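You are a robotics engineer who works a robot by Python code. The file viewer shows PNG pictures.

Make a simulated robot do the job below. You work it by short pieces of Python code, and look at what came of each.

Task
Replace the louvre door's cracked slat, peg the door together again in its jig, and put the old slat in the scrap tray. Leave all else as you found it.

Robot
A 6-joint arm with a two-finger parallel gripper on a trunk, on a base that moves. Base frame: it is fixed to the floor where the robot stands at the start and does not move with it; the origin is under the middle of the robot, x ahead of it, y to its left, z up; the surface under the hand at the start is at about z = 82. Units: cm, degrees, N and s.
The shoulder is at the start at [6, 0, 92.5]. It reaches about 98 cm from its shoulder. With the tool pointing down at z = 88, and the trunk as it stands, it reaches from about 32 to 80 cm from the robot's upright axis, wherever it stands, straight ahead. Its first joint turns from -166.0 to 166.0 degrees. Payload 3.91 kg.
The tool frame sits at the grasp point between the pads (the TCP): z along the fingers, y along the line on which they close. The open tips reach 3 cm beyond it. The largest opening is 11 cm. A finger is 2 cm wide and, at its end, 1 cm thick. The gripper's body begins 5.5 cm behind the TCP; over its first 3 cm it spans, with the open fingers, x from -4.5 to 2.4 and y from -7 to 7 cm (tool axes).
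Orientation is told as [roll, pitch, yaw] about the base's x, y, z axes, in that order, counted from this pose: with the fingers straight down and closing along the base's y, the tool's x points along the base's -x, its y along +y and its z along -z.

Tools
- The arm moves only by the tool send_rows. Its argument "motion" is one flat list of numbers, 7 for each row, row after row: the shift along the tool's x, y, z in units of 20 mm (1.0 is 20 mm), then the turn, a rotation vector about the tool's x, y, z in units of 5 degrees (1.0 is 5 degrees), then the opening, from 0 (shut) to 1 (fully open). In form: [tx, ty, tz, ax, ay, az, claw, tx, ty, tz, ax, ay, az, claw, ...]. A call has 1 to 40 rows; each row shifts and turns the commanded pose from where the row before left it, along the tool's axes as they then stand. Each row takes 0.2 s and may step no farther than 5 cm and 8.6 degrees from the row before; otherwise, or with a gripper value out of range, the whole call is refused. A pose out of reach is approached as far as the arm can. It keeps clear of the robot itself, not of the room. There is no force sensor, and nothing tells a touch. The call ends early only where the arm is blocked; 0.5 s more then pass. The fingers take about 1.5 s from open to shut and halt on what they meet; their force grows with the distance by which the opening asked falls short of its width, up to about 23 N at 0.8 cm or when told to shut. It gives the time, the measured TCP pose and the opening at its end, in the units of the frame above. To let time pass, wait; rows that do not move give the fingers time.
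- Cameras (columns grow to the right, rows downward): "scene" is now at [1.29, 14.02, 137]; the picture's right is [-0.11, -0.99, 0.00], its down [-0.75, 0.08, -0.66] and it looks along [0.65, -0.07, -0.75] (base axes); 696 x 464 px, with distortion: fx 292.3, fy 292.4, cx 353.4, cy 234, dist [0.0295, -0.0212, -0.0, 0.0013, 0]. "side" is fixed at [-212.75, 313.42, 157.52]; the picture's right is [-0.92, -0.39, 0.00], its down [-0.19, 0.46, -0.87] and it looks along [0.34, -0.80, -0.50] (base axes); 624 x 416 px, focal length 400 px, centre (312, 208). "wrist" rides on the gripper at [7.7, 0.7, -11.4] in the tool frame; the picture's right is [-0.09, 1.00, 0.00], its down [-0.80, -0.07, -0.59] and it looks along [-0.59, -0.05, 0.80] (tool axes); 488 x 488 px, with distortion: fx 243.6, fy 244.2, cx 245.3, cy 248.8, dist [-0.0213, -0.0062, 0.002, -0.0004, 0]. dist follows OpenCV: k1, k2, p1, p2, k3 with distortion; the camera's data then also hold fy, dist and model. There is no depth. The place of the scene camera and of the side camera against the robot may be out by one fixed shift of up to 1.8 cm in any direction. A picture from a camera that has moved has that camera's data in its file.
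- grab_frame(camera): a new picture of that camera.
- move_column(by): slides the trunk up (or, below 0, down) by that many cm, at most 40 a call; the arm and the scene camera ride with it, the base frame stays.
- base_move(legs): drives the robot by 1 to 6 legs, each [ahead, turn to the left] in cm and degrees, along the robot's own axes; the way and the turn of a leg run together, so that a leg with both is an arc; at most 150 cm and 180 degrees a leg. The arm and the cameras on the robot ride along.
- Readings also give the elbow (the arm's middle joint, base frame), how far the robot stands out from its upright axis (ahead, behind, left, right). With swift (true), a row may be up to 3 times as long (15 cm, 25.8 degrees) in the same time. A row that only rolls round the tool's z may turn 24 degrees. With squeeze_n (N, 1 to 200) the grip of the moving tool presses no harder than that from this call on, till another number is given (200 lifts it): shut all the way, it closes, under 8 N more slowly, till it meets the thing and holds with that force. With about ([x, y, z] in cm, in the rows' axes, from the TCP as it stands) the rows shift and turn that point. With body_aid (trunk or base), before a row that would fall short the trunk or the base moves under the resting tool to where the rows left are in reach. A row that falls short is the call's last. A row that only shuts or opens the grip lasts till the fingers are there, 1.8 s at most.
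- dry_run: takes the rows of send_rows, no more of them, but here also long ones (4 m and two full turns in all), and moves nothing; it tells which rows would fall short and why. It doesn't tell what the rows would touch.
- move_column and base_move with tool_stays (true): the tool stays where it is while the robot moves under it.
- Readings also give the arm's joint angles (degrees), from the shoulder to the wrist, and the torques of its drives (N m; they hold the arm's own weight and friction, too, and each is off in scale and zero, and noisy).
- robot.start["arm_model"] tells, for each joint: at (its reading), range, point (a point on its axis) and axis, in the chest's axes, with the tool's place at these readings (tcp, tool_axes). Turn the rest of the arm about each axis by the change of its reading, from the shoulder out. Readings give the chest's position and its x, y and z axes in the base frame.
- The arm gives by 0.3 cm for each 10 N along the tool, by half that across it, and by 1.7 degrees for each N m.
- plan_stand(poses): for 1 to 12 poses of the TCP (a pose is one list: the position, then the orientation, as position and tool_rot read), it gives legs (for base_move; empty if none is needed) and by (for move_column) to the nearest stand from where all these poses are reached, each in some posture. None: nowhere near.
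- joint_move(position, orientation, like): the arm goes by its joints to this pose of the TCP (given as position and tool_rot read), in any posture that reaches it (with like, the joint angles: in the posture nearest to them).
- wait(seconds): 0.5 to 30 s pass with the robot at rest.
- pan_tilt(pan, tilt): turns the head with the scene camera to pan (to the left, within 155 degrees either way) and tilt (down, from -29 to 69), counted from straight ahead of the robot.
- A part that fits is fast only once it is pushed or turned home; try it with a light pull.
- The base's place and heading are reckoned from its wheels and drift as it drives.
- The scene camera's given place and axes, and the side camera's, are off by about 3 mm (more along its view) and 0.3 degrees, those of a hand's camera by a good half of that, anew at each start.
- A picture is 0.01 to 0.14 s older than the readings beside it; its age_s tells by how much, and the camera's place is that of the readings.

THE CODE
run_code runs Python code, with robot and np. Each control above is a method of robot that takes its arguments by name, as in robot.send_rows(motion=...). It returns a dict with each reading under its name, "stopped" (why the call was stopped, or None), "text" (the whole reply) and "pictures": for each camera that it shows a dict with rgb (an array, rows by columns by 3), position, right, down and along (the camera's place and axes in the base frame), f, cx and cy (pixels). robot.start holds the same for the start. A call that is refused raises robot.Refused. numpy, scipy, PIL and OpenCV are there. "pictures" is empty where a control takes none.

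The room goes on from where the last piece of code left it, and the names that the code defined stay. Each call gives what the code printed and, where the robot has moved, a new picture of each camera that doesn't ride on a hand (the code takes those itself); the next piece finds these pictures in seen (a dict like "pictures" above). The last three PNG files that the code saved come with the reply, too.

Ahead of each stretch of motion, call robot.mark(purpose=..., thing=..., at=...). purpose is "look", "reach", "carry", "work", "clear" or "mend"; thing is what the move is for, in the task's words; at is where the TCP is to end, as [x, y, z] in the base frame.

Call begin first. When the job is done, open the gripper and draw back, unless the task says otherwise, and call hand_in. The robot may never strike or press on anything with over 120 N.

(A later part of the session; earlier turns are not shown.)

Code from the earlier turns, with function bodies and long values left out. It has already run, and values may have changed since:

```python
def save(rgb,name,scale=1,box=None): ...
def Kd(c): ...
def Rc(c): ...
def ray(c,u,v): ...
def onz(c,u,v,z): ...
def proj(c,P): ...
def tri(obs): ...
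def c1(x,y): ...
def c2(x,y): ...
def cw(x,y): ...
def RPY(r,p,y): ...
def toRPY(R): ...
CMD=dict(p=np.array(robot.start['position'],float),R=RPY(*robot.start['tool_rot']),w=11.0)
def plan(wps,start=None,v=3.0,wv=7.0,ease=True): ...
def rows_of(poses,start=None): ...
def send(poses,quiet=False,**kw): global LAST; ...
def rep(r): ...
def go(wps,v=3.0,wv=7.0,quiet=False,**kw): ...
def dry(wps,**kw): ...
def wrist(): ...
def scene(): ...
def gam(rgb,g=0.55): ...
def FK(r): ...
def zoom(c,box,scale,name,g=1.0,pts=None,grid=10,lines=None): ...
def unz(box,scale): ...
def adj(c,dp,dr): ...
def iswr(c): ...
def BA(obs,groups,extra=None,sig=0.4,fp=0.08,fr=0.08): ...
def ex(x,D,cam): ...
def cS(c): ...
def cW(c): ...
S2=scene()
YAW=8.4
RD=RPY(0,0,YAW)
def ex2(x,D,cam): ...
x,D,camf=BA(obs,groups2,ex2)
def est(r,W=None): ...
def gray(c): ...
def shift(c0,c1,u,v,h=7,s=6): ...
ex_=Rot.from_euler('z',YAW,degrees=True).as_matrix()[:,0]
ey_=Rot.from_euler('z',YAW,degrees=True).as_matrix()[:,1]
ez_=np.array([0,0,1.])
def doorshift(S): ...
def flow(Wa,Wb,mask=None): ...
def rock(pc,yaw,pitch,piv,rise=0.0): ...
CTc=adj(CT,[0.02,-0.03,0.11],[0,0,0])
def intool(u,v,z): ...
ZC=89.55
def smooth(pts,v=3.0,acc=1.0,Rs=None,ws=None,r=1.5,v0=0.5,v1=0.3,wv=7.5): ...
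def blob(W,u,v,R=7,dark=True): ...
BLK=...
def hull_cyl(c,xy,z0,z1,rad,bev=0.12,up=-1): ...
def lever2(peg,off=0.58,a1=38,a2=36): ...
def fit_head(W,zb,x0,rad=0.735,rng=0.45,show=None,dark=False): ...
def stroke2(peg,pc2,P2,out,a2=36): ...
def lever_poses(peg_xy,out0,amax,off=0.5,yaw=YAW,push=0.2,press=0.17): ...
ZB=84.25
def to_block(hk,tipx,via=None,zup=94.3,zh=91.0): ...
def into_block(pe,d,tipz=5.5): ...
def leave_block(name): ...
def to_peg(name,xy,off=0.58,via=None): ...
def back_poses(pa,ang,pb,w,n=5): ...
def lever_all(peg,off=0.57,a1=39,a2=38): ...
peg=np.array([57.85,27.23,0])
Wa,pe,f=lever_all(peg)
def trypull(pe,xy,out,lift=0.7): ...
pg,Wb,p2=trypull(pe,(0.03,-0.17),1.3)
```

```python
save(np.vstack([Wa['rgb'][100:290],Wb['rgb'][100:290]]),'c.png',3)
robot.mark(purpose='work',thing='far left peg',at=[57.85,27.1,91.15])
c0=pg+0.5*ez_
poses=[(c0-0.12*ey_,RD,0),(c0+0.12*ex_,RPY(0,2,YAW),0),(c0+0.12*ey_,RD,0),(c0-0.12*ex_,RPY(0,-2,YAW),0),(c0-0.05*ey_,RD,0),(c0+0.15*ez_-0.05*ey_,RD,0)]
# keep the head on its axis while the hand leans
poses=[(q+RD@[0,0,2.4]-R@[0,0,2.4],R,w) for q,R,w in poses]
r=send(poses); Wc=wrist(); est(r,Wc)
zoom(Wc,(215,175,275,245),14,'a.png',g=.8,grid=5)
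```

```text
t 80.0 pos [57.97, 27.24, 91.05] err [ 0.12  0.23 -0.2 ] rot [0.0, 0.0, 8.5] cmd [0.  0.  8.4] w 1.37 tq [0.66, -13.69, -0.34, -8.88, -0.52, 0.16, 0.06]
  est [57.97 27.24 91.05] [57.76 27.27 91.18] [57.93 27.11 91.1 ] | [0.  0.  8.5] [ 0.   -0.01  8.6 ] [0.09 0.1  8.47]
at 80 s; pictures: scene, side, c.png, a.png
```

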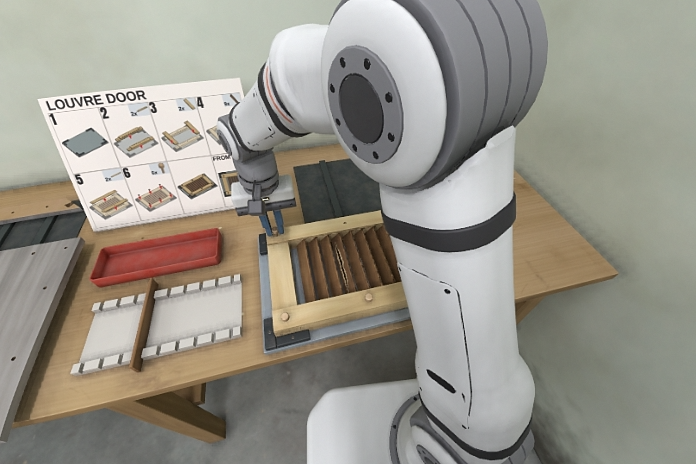

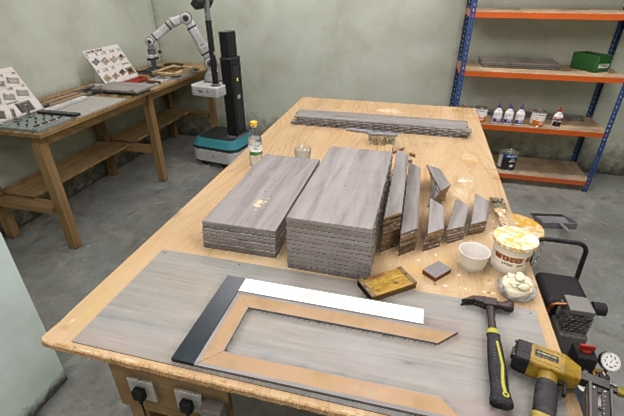

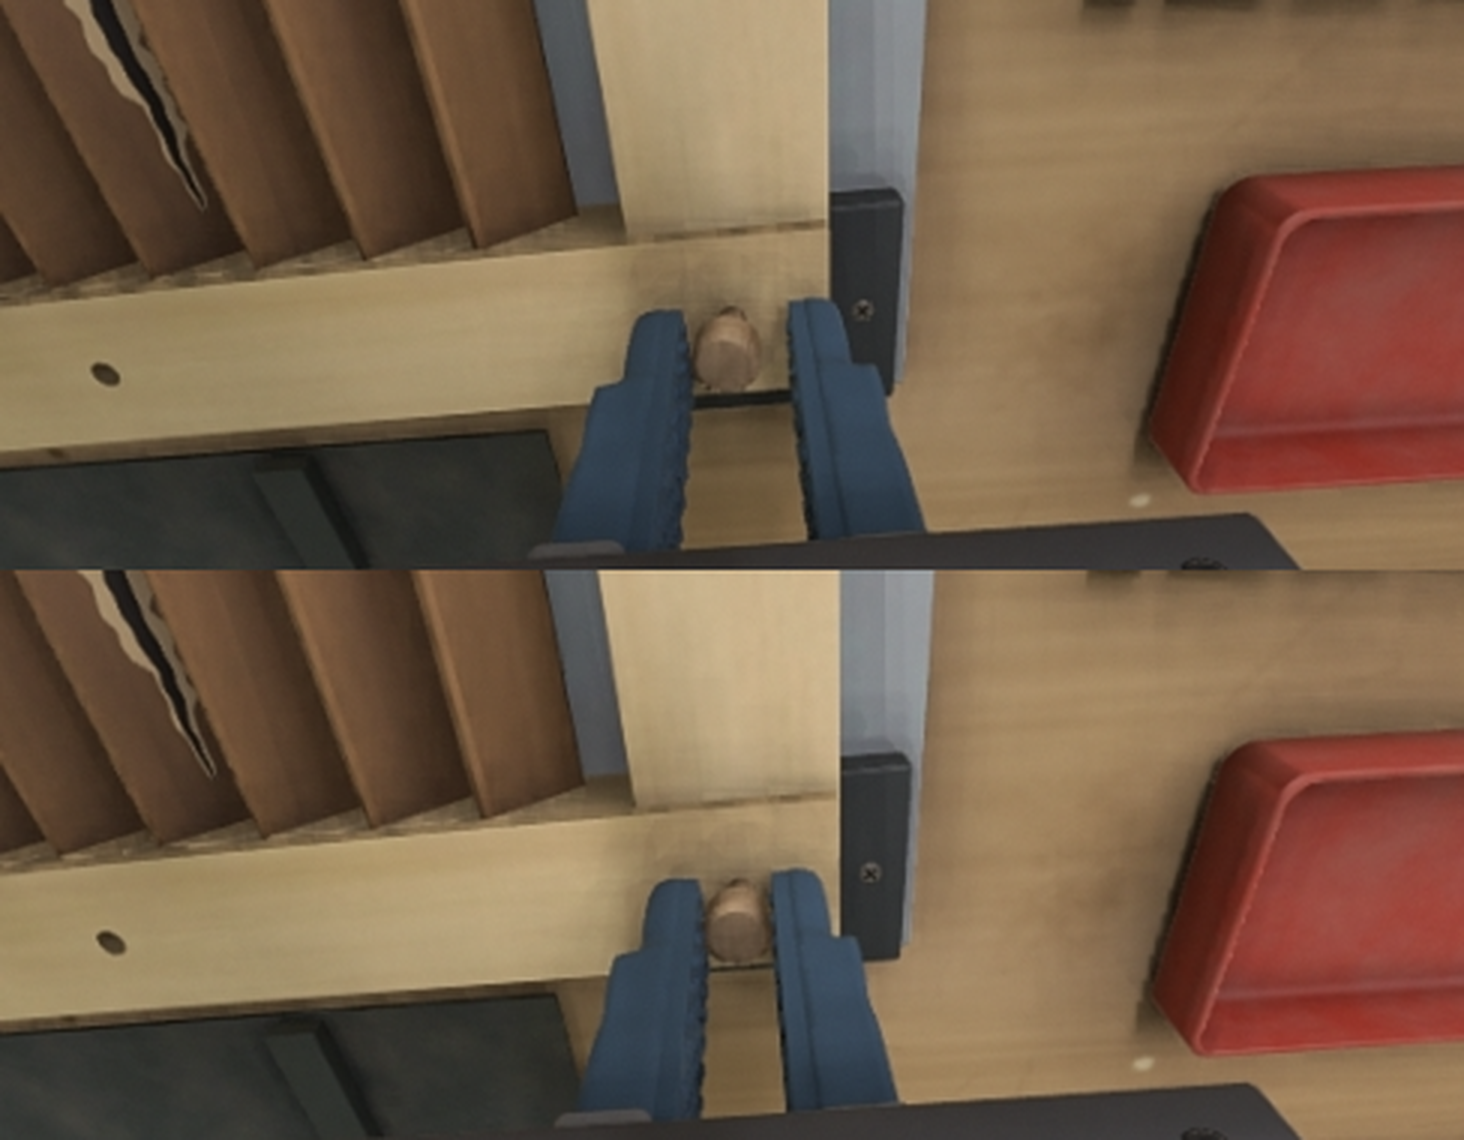

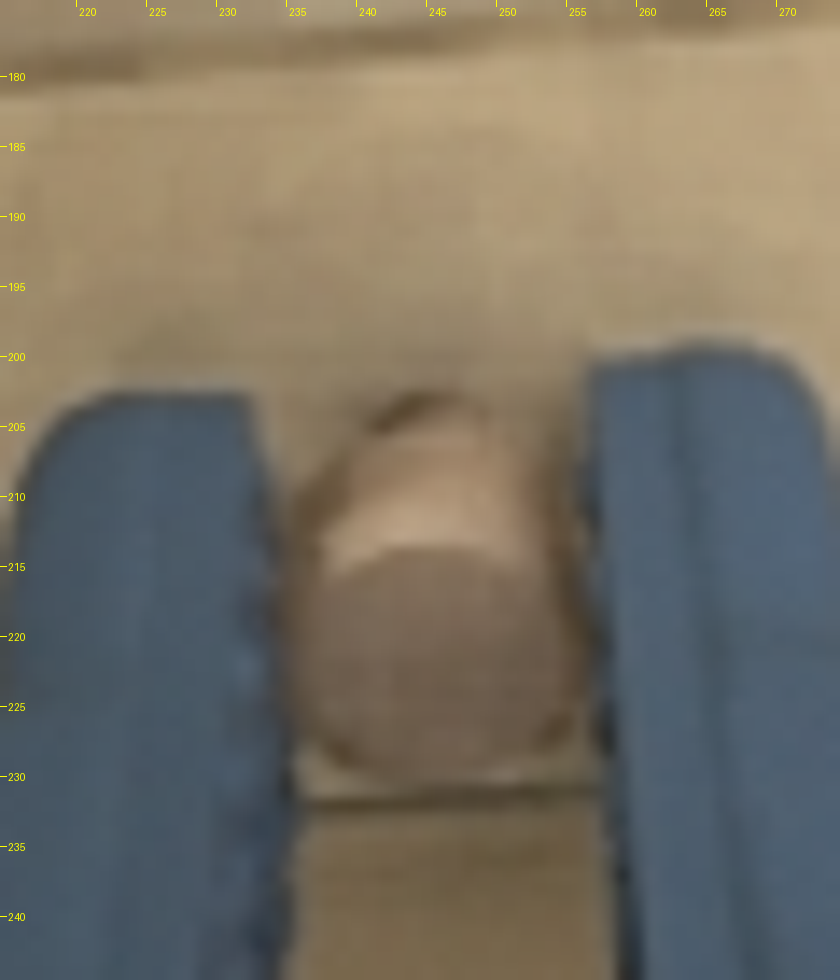

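```python
Sa=scene()
peg=pg.copy()
pc2,P2,s2=lever_poses(peg,1.1,32,off=0.52); print(s2)
robot.mark(purpose='work',thing='far left peg',at=[57.85,27.1,91.0])
r=send([(pg+0.3*ez_,RD,0),(pg+0.05*ez_,RD,0),(pg+0.05*ez_,RD,2.0),(pc2+0.4*ez_-0.2*ex_,RD,2.0),(pc2,RD,2.0),(pc2,RD,0)])
Wd=wrist(); Sb=scene()
r=send(P2); We=wrist(); Sd=scene(); est(r,We)
save(np.hstack([gam(w_['rgb'][170:250,210:280],.8) for w_ in (Wd,We)]),'a.png',10)
save(np.hstack([gam(s_['rgb'][212:250,260:295],.8) for s_ in (S2,Sb,Sd)]),'b.png',14)
```

```text
0.5722884812111644
t 81.9 pos [58.46, 27.23, 89.44] err [0.1  0.1  0.06] rot [-0.1, 0.0, 8.5] cmd [0.  0.  8.4] w 1.37 tq [0.96, -11.76, -0.12, -7.64, -0.25, 0.01, -0.01]
t 83.3 pos [59.2, 27.41, 89.54] err [0.1  0.17 0.13] rot [0.3, 32.0, 8.8] cmd [-0.  32.   8.4] w 1.36 tq [0.38, -15.35, -0.52, -6.16, -0.2, 0.31, 0.04]
  est [59.2  27.41 89.54] [59.1  27.45 89.59] [59.35 27.27 89.56] | [ 0.3 32.   8.8] [ 0.25 32.07  8.7 ] [ 0.25 32.31  8.59]
at 83 s; pictures: scene, side, a.png, b.png
```

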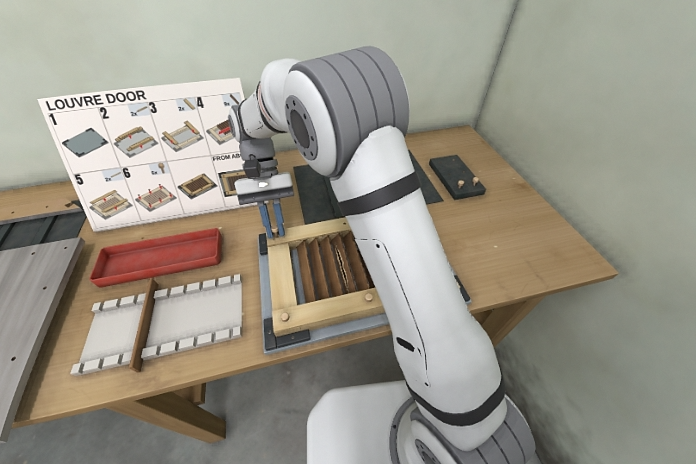

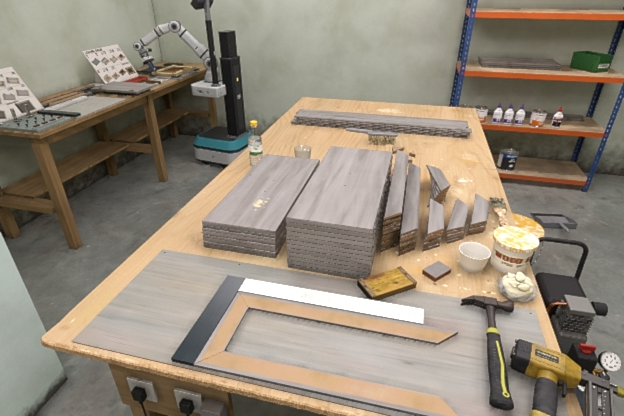

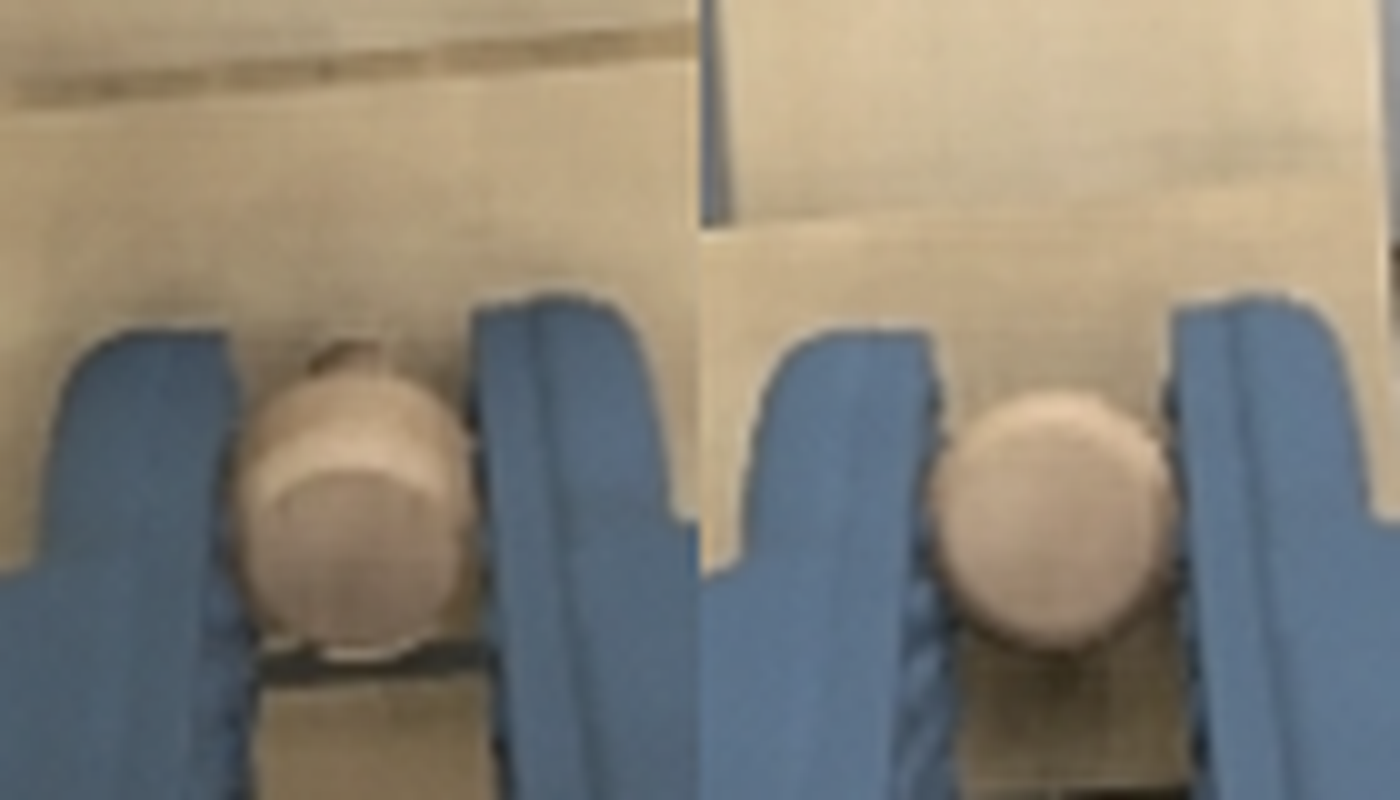

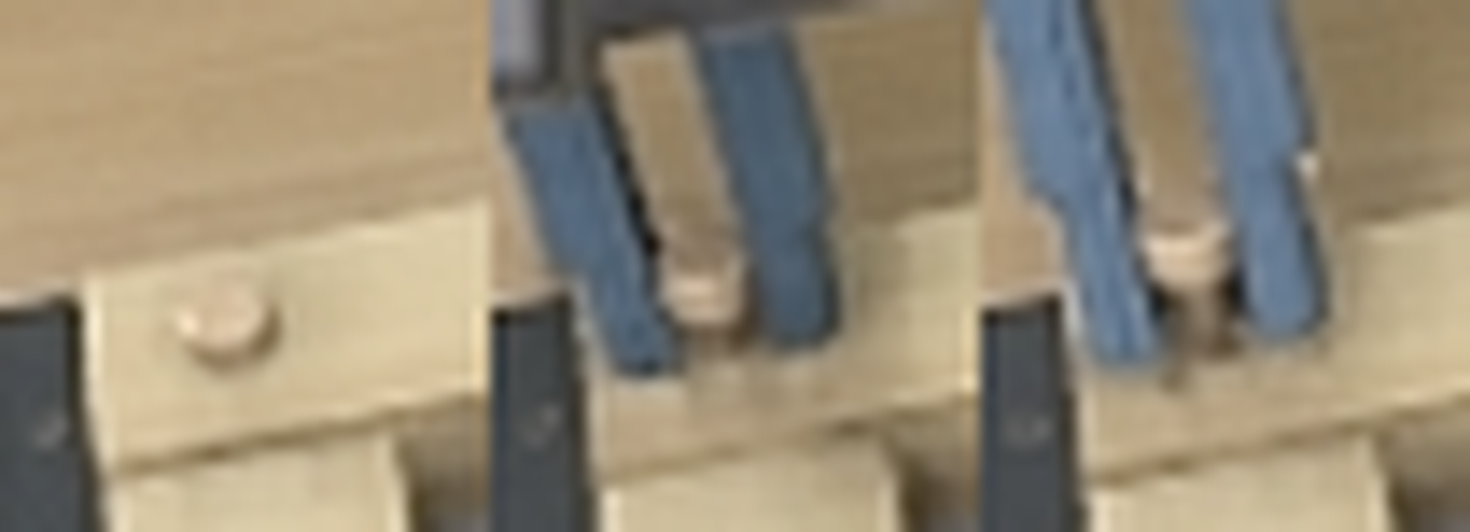

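```python
robot.mark(purpose='reach',thing='far left peg',at=[57.9,27.1,91.0])
r=send([(P2[-1][0],P2[-1][1],2.1)],quiet=True); Sf=scene()
up=np.array([peg[0],peg[1]-0.03,ZC+1.4])
r=send(back_poses(P2[-1][0],32,up,2.1)); Wa=wrist(); pe,_=est(r,Wa); Sg=scene()
zoom(Wa,(215,175,275,245),14,'a.png',g=.8,grid=5)
save(np.hstack([gam(s_['rgb'][212:250,260:295],.8) for s_ in (Sd,Sf,Sg)]),'b.png',14)
```

```text
t 85.5 pos [57.81, 27.06, 90.77] err [-0.04  0.03 -0.18] rot [0.1, -0.1, 8.6] cmd [0.  0.  8.4] w 2.07 tq [0.06, -13.3, -0.2, -8.76, -0.04, -0.05, 0.06]
  est [57.81 27.06 90.77] [57.61 27.23 90.84] [57.83 27.02 90.93] | [ 0.1 -0.1  8.6] [-0.03 -0.13  8.56] [ 0.06 -0.1   8.48]
at 85 s; pictures: scene, side, a.png, b.png
```

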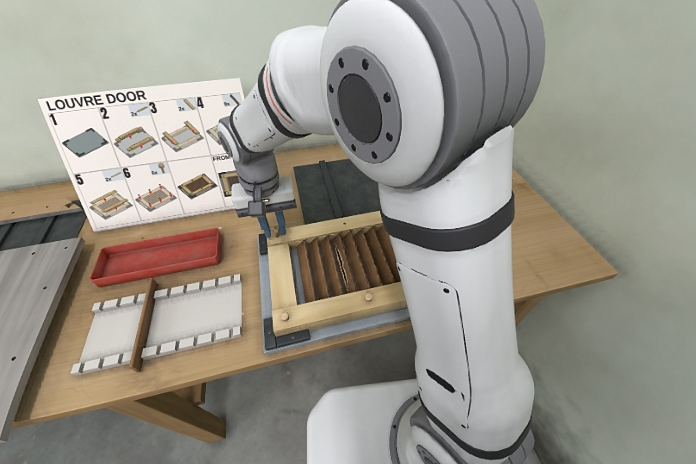

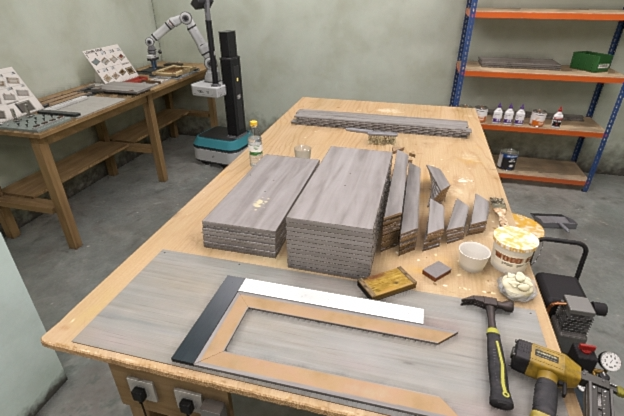

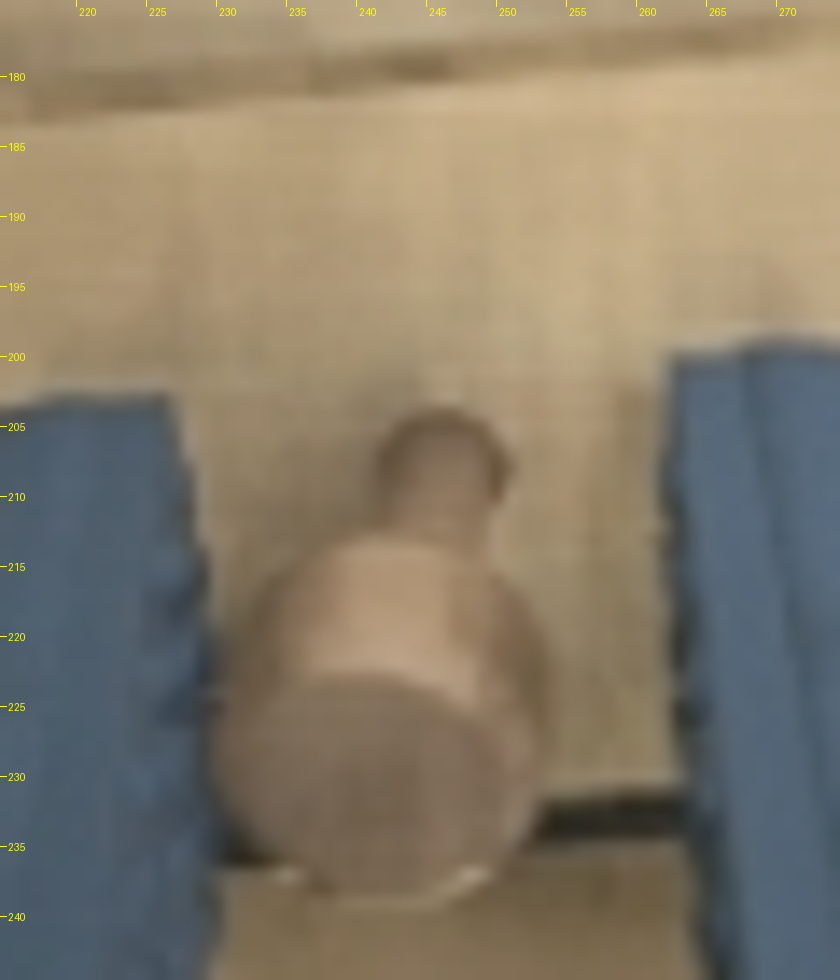

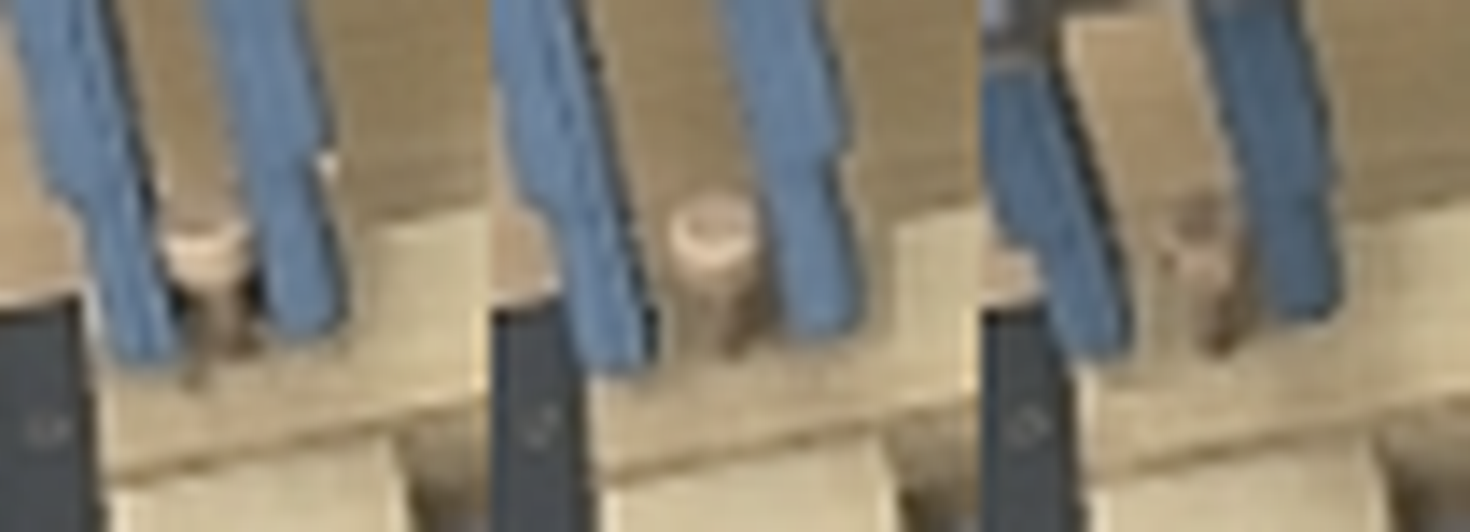

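```python
hx=intool(246.0,208.4,pe[2]-86.5); print(hx, pe+RD@hx)
robot.mark(purpose='carry',thing='far left peg',at=[78.7,-20.2,88.1])
pg,Wb,p2=trypull(pe,(hx[0]-0.05,hx[1]),1.85,lift=0.9)
```

```text
[-0.21 -0.01  4.35] [57.95 27.12 86.5 ]
t 87.1 pos [58.06, 27.03, 92.01] err [-0.04 -0.03 -0.04] rot [0.1, -0.2, 8.6] cmd [0.  0.  8.4] w 1.36 tq [-0.06, -12.5, -0.31, -9.11, -0.02, 0.01, 0.08]
  est [58.06 27.03 92.01] [57.92 27.14 92.09] [57.98 27.01 91.94] | [ 0.1 -0.2  8.6] [ 0.01 -0.22  8.45] [0.13 0.02 8.53]
at 87 s; pictures: scene, side, a.png
```

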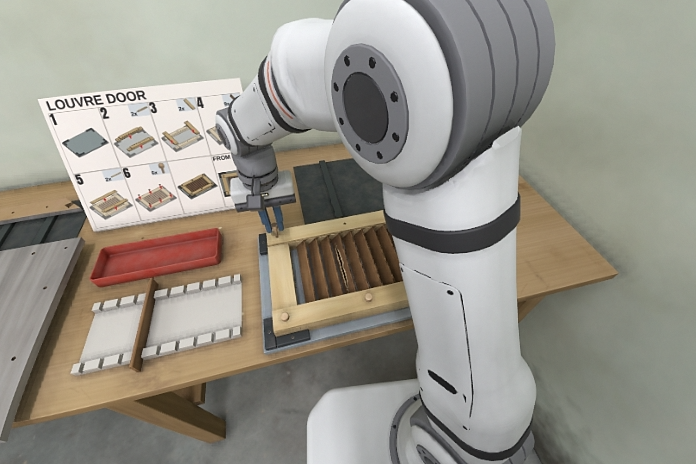

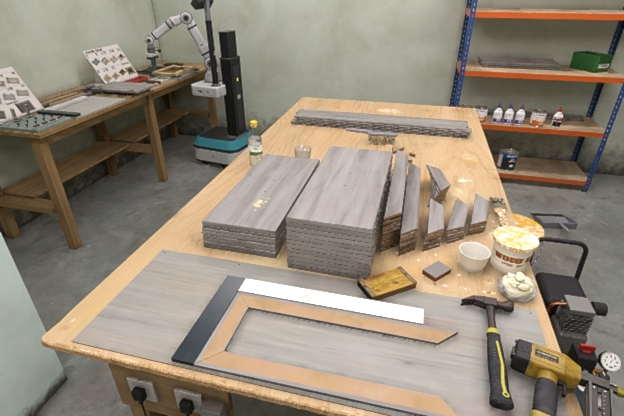

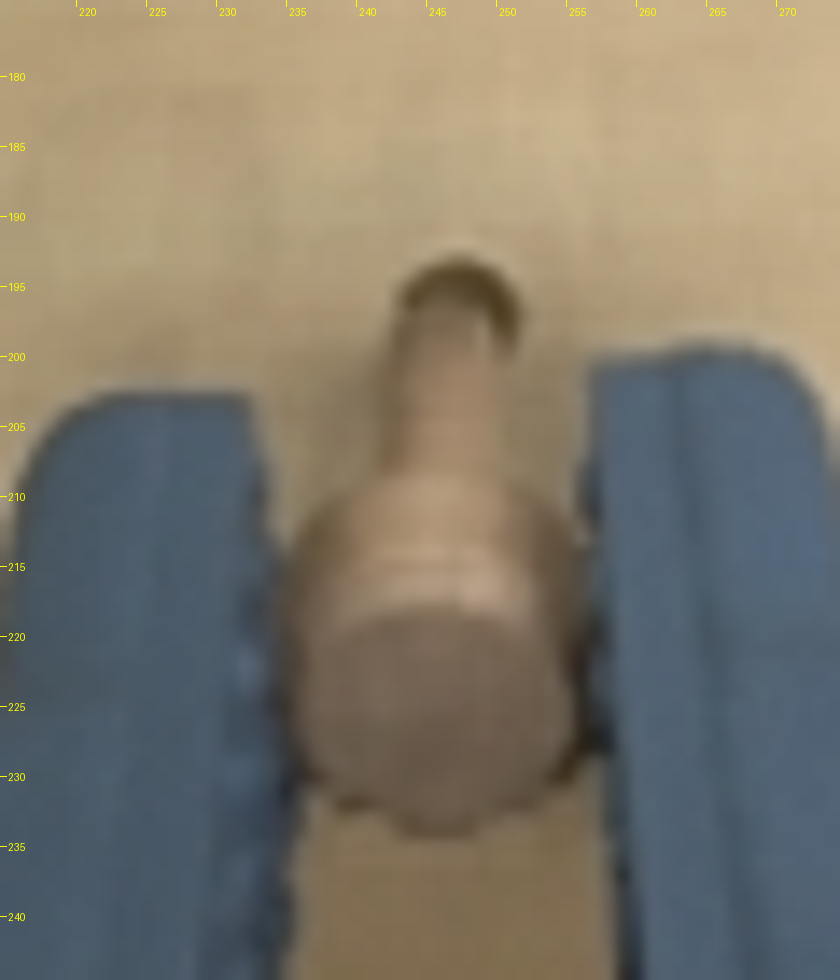

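```python
def to_block(hk,tipx,tipz,via=None,zup=94.0,gap=0.9):
    t=np.array([*BLK[hk],0])-RD@[tipx,0,0]; zh=ZB+tipz+gap+0.1
    pts=[np.array([*CMD['p'][:2],zup])]+(via or [])+[t+93.6*ez_,t+zh*ez_]
    ps=smooth(pts,v=4.2,r=1.6,v0=0.5,v1=0.15)
    r=send(ps)
    W=wrist(); pe,_=est(r,W)
    uv=proj(CTc,[tipx,0,pe[2]-ZB])[0]
    b=blob(W,*uv); hx=intool(b[0],b[1],pe[2]-ZB)
    print('hole px',b,'tool',hx,'base',pe+RD@hx)
    zoom(W,(220,175,270,240),16,'a.png',g=.7,pts=[b[:2]],grid=5)
    return W,pe,hx
W,pe,hx=to_block('h3',0.09,5.2)
```

```text
t 90.9 pos [78.7, -20.11, 90.41] err [-0.05  0.07 -0.04] rot [0.1, -0.1, 8.6] cmd [0.  0.  8.4] w 1.36 tq [0.09, -18.51, -0.2, -9.96, -0.04, -0.01, 0.08]
  est [ 78.7  -20.11  90.41] [ 78.63 -20.03  90.47] [ 78.75 -20.13  90.33] | [ 0.1 -0.1  8.6] [-0.04 -0.09  8.5 ] [-0.05  0.08  8.42]
hole px [244.06 192.27   4.19] tool [ 0.24 -0.12  6.15] base [ 78.48 -20.24  84.25]
at 91 s; pictures: scene, side, a.png
```

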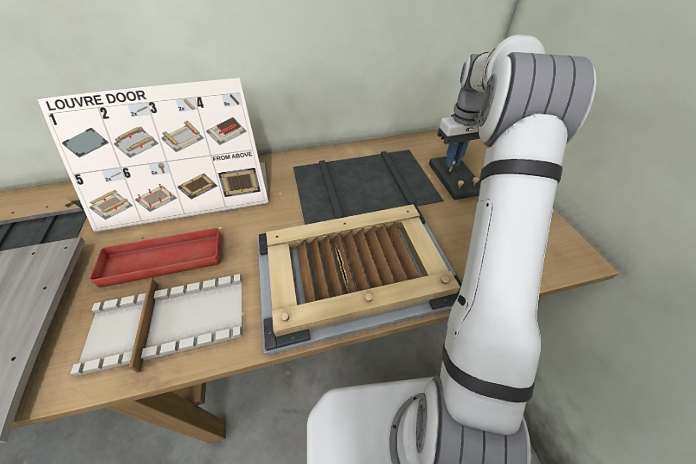

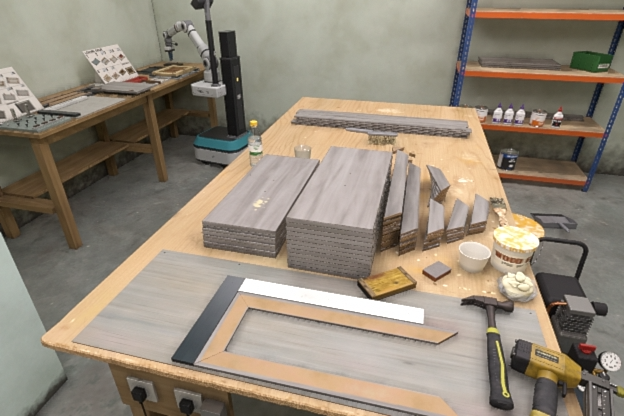

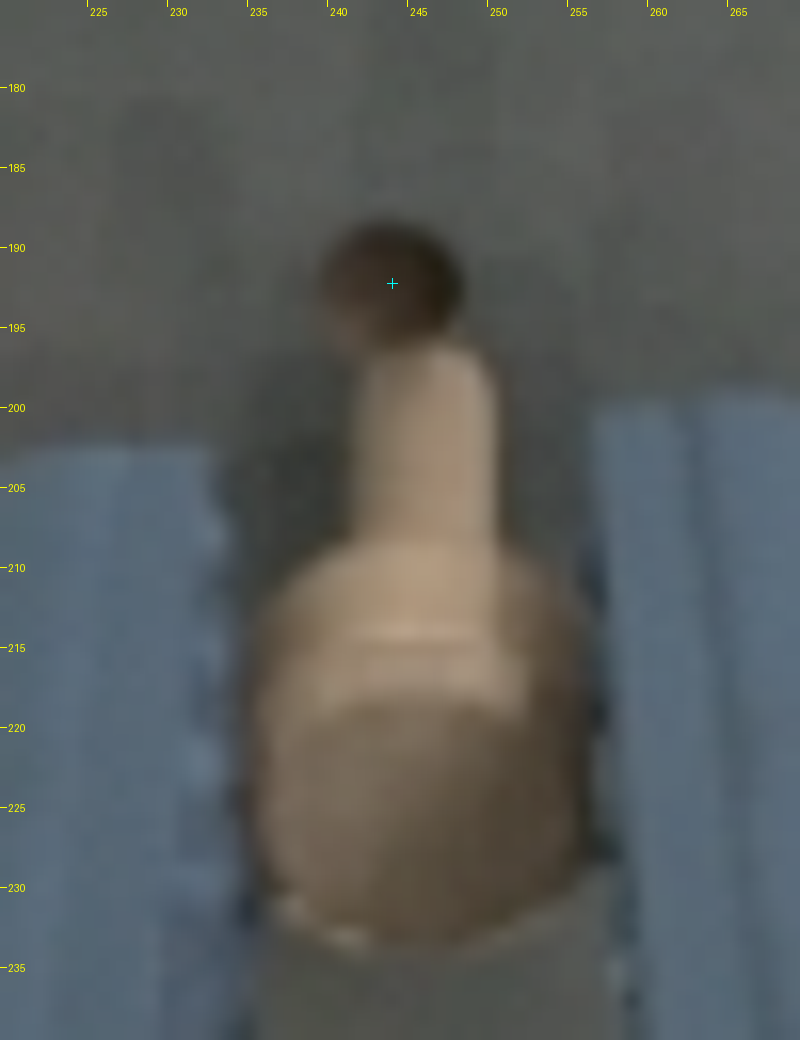

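```python
def near_step(d,dz,name='a.png',g=.6):
    q=CMD['p']+RD@[d[0],d[1],0]
    r=send([(q-dz*0.5*ez_,RD,0),(q-dz*ez_,RD,0)]); W=wrist(); pe,_=est(r,W)
    zoom(W,(230,182,262,212),28,name,g=g,grid=5); return W,pe
W,pe=near_step((0.13,-0.15),0.5)
```

```text
t 91.7 pos [78.65, -20.32, 90.1] err [0.01 0.02 0.15] rot [0.0, -0.1, 8.6] cmd [0.  0.  8.4] w 1.36 tq [0.17, -18.15, -0.25, -10.12, -0.06, 0.0, 0.06]
  est [ 78.65 -20.32  90.1 ] [ 78.46 -20.21  90.21] [ 78.63 -20.26  90.18] | [ 0.  -0.1  8.6] [-0.09 -0.18  8.6 ] [ 0.06 -0.08  8.45]
at 92 s; pictures: scene, side, a.png
```

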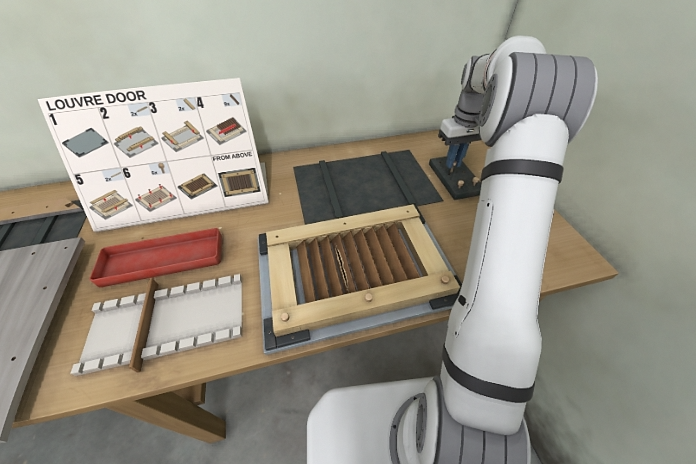

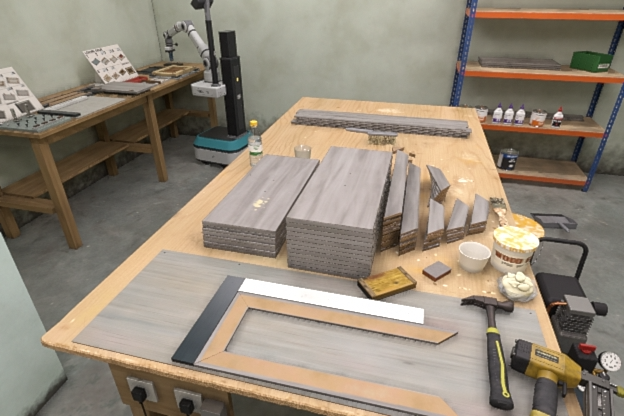

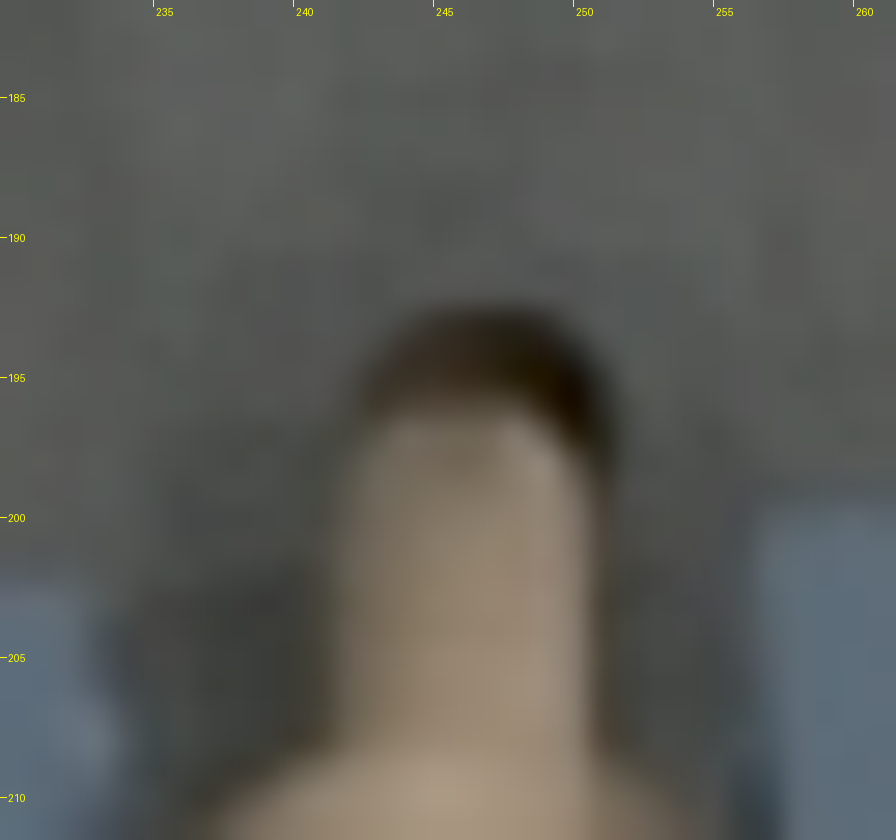

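```python
def sink(d,zcontact,depth=0.55):
    """go down past the rim; True if the arm was not held up"""
    q=CMD['p']+RD@[d[0],d[1],0]; z0=q[2]; z1=zcontact-depth; n=int(np.ceil((z0-z1)/0.33))
    r=send([(np.array([q[0],q[1],z0+(z1-z0)*(i+1)/n]),RD,0) for i in range(n)])
    W=wrist(); p2,_=est(r,W); zoom(W,(230,182,262,212),20,'b.png',g=.6,grid=5)
    ok=p2[2]<zcontact-0.25
    print('IN' if ok else 'NOT IN',p2[2]-zcontact); return ok
ok=sink((-0.04,0.04),ZB+5.2)
if ok:
    go([(CMD['p']-1.0*ez_,RD,0,0.5)])
    leave_block('far left peg')
    W,pe,f=to_peg('near right peg',D['NR']-0.1*ex_,off=0.5)
```

```text
t 92.9 pos [78.74, -20.23, 89.17] err [0.06 0.07 0.27] rot [-0.2, -0.3, 8.4] cmd [0.  0.  8.4] w 1.36 tq [0.47, -17.38, -0.33, -7.93, -0.21, 0.08, 0.09]
  est [ 78.74 -20.23  89.17] [ 78.61 -20.11  89.17] [ 78.73 -20.41  89.2 ] | [-0.2 -0.3  8.4] [-0.05 -0.31  8.56] [ 0.04 -0.25  8.5 ]
IN -0.2683475236141817
t 93.8 pos [78.55, -20.3, 87.96] err [-0.13 -0.    0.06] rot [0.1, -0.1, 8.5] cmd [0.  0.  8.4] w 1.36 tq [0.46, -18.4, -0.22, -9.79, -0.29, 0.07, 0.06]
t 97.6 pos [43.02, -6.62, 91.24] err [-0.05 -0.06  0.04] rot [0.1, -0.1, 8.4] cmd [0.  0.  8.4] w 2.27 tq [0.49, -3.98, -0.17, -9.13, 0.02, 0.01, 0.06]
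  est [43.02 -6.62 91.24] [42.96 -6.54 91.36] [43.09 -6.64 91.25] | [ 0.1 -0.1  8.4] [-0.04 -0.1   8.5 ] [ 0.12 -0.    8.5 ]
(array([ 0.53, -0.01]), 0.016) base [42.5  -6.69 91.28]
at 98 s; pictures: scene, side, b.png, a.png
```

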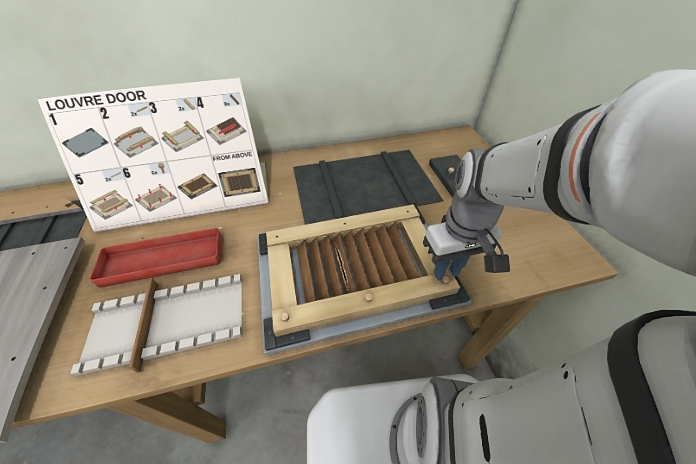

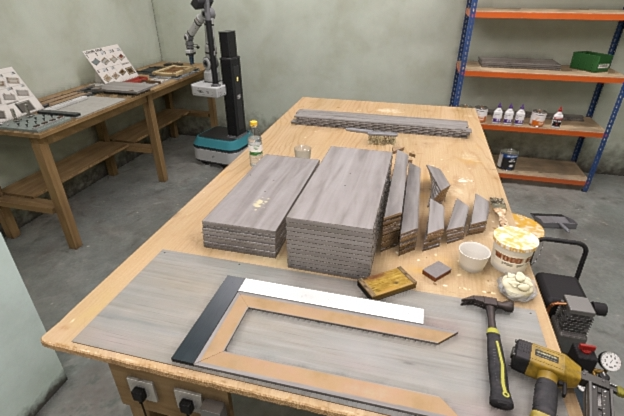

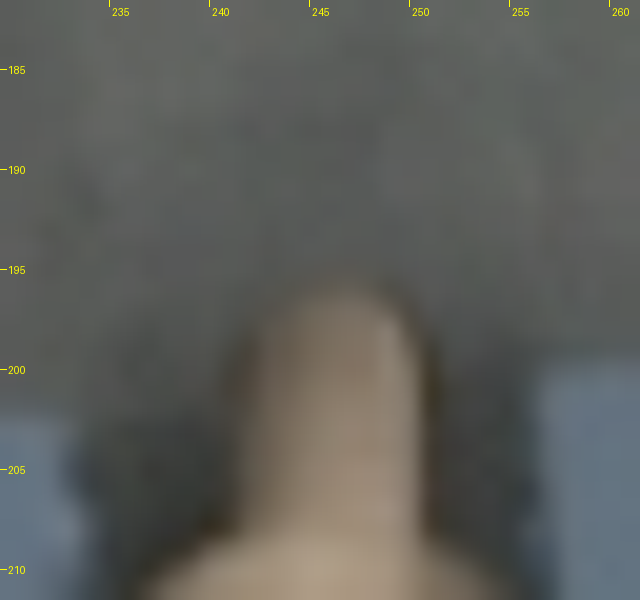

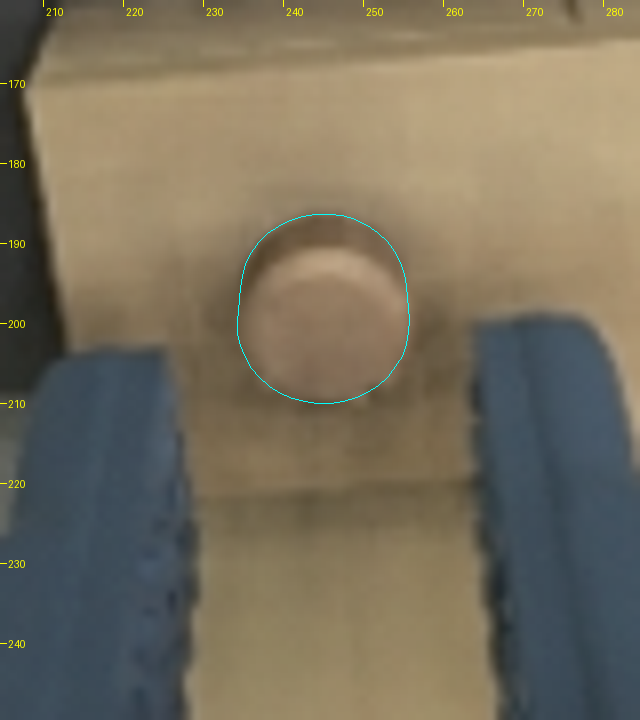

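```python
def crop(W): return gam(W['rgb'][170:255,210:280],.8)
def stroke(peg,out0,off,ang,first=False):
    pc,P,s=lever_poses(peg,out0,ang,off=off)
    if first: pre=plan([(pc+0.45*ez_,RD,2.1,0.7),(pc,RD,2.1)])
    else:
        a0=toRPY(CMD['R'])[1]
        pre=([(CMD['p'],CMD['R'],2.1)] if CMD['w']<1 else [])+(back_poses(CMD['p'].copy(),a0,pc+0.15*ez_,2.1) if a0>3 else [(pc+0.4*ez_,RD,2.1)])+[(pc,RD,2.1)]
    return pre,pc,P,s
def outlen(W,pe):
    """how far the head stands out, from its place against the cap's edges"""
    pass
peg=CMD['p']+RD@[0.53-0.02,-0.01,0]
robot.mark(purpose='work',thing='near right peg',at=[peg[0],peg[1],90.9])
pre,pc,P,s1=stroke(peg,0,0.54,40,first=True)
r=send(pre+[(pc,RD,0)]+P); Wa=wrist()
pre,pc,P,s2=stroke(peg,s1-0.03,0.46,36); print(s1,s2)
r=send(pre); Wb=wrist(); Sb=scene()
r=send([(pc,RD,0)]+P); Wc=wrist(); Sd=scene()
save(np.hstack([crop(w_) for w_ in (Wa,Wb,Wc)]),'a.png',7)
save(np.hstack([gam(s_['rgb'][255:295,425:465],.7) for s_ in (S2,Sb,Sd)]),'b.png',12)
```

```text
t 100.6 pos [44.99, -6.21, 89.41] err [0.31 0.12 0.14] rot [-0.3, 39.5, 8.5] cmd [ 0.  40.   8.4] w 1.36 tq [0.01, -9.45, -0.21, -4.11, 0.2, 0.4, 0.07]
0.893403956855937 0.6126130361730592
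t 102.6 pos [43.04, -6.6, 89.4] err [ 0.01 -0.02  0.02] rot [-0.2, -0.3, 8.6] cmd [0.  0.  8.4] w 2.07 tq [0.17, -3.5, -0.42, -6.88, -0.03, -0.12, 0.05]
t 104.9 pos [44.23, -6.39, 89.48] err [0.24 0.05 0.13] rot [-0.1, 35.7, 8.2] cmd [ 0.  36.   8.4] w 1.37 tq [0.43, -8.49, -0.32, -4.47, -0.71, 0.45, 0.09]
at 105 s; pictures: scene, side, a.png, b.png
```

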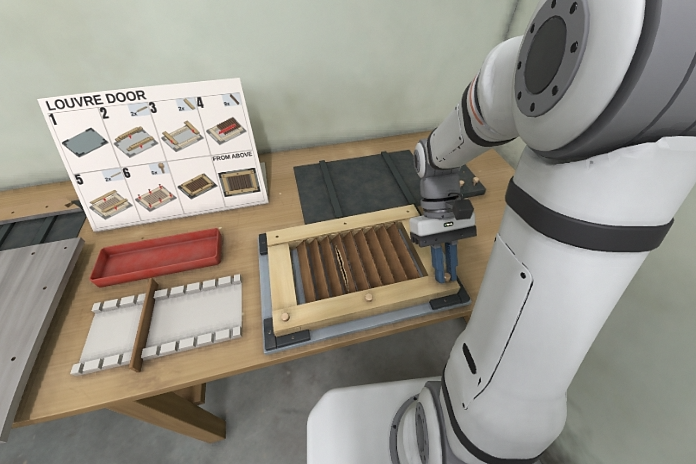

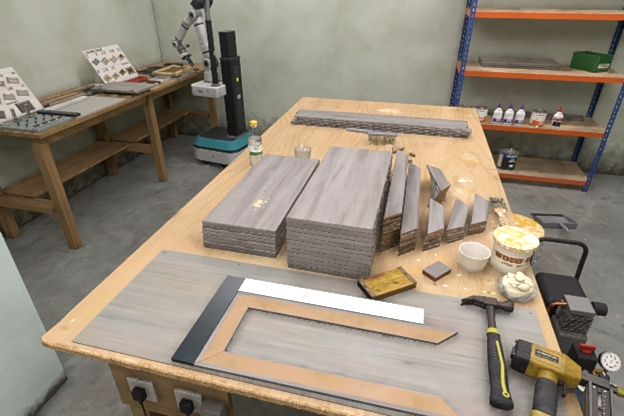

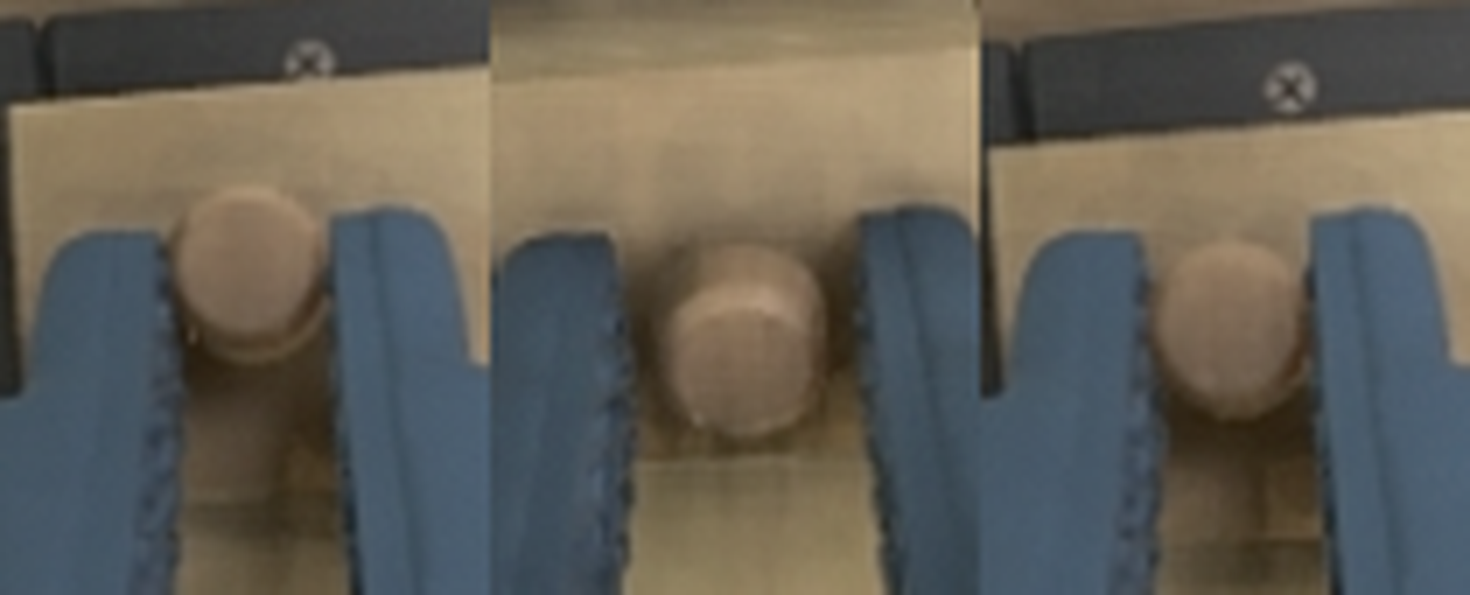

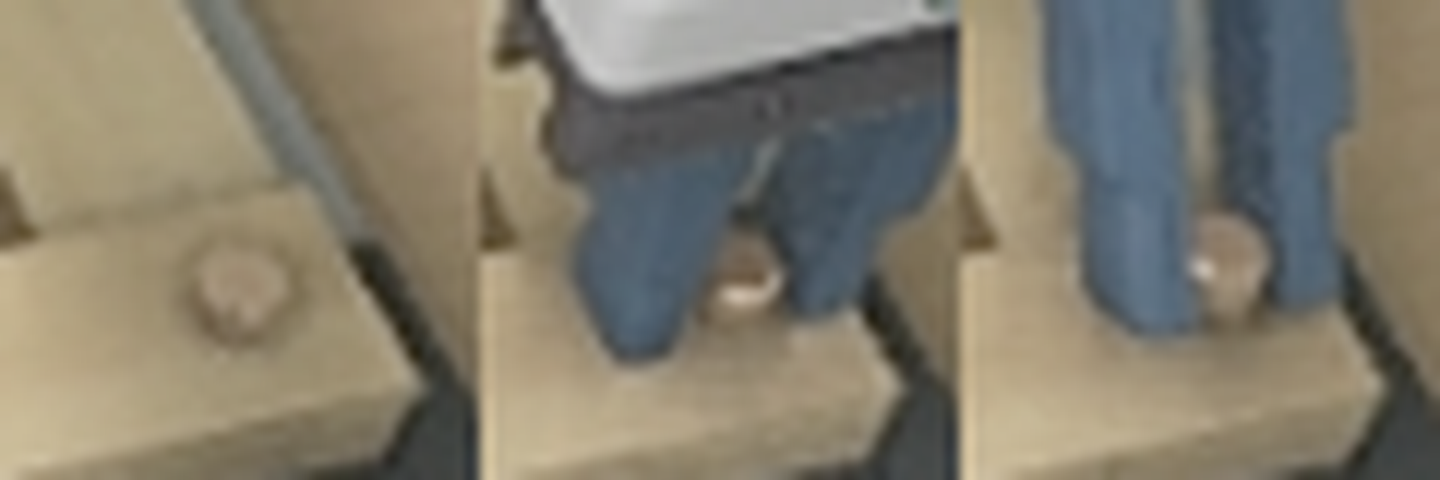

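```python
pre,pc,P,s3=stroke(peg,1.3,0.46,30); print(s3)
r=send(pre[:1],quiet=True); Se=scene(); We=wrist()
r=send(pre[1:]); Wf=wrist(); pe,_=est(r,Wf)
save(np.hstack([crop(w_) for w_ in (Wb,We,Wf)]),'a.png',7)
save(np.hstack([gam(s_['rgb'][255:295,425:465],.7) for s_ in (Sb,Sd,Se)]),'b.png',12)
```

```text
0.4966214081686349
t 106.9 pos [43.0, -6.42, 89.5] err [-0.03  0.16  0.12] rot [-0.2, -0.3, 8.5] cmd [0.  0.  8.4] w 2.07 tq [0.0, -2.56, -0.18, -6.68, -0.03, -0.1, 0.08]
  est [43.   -6.42 89.5 ] [42.88 -6.44 89.49] [43.02 -6.5  89.37] | [-0.2 -0.3  8.5] [-0.18 -0.25  8.67] [-0.04 -0.14  8.54]
at 107 s; pictures: scene, side, a.png, b.png
```

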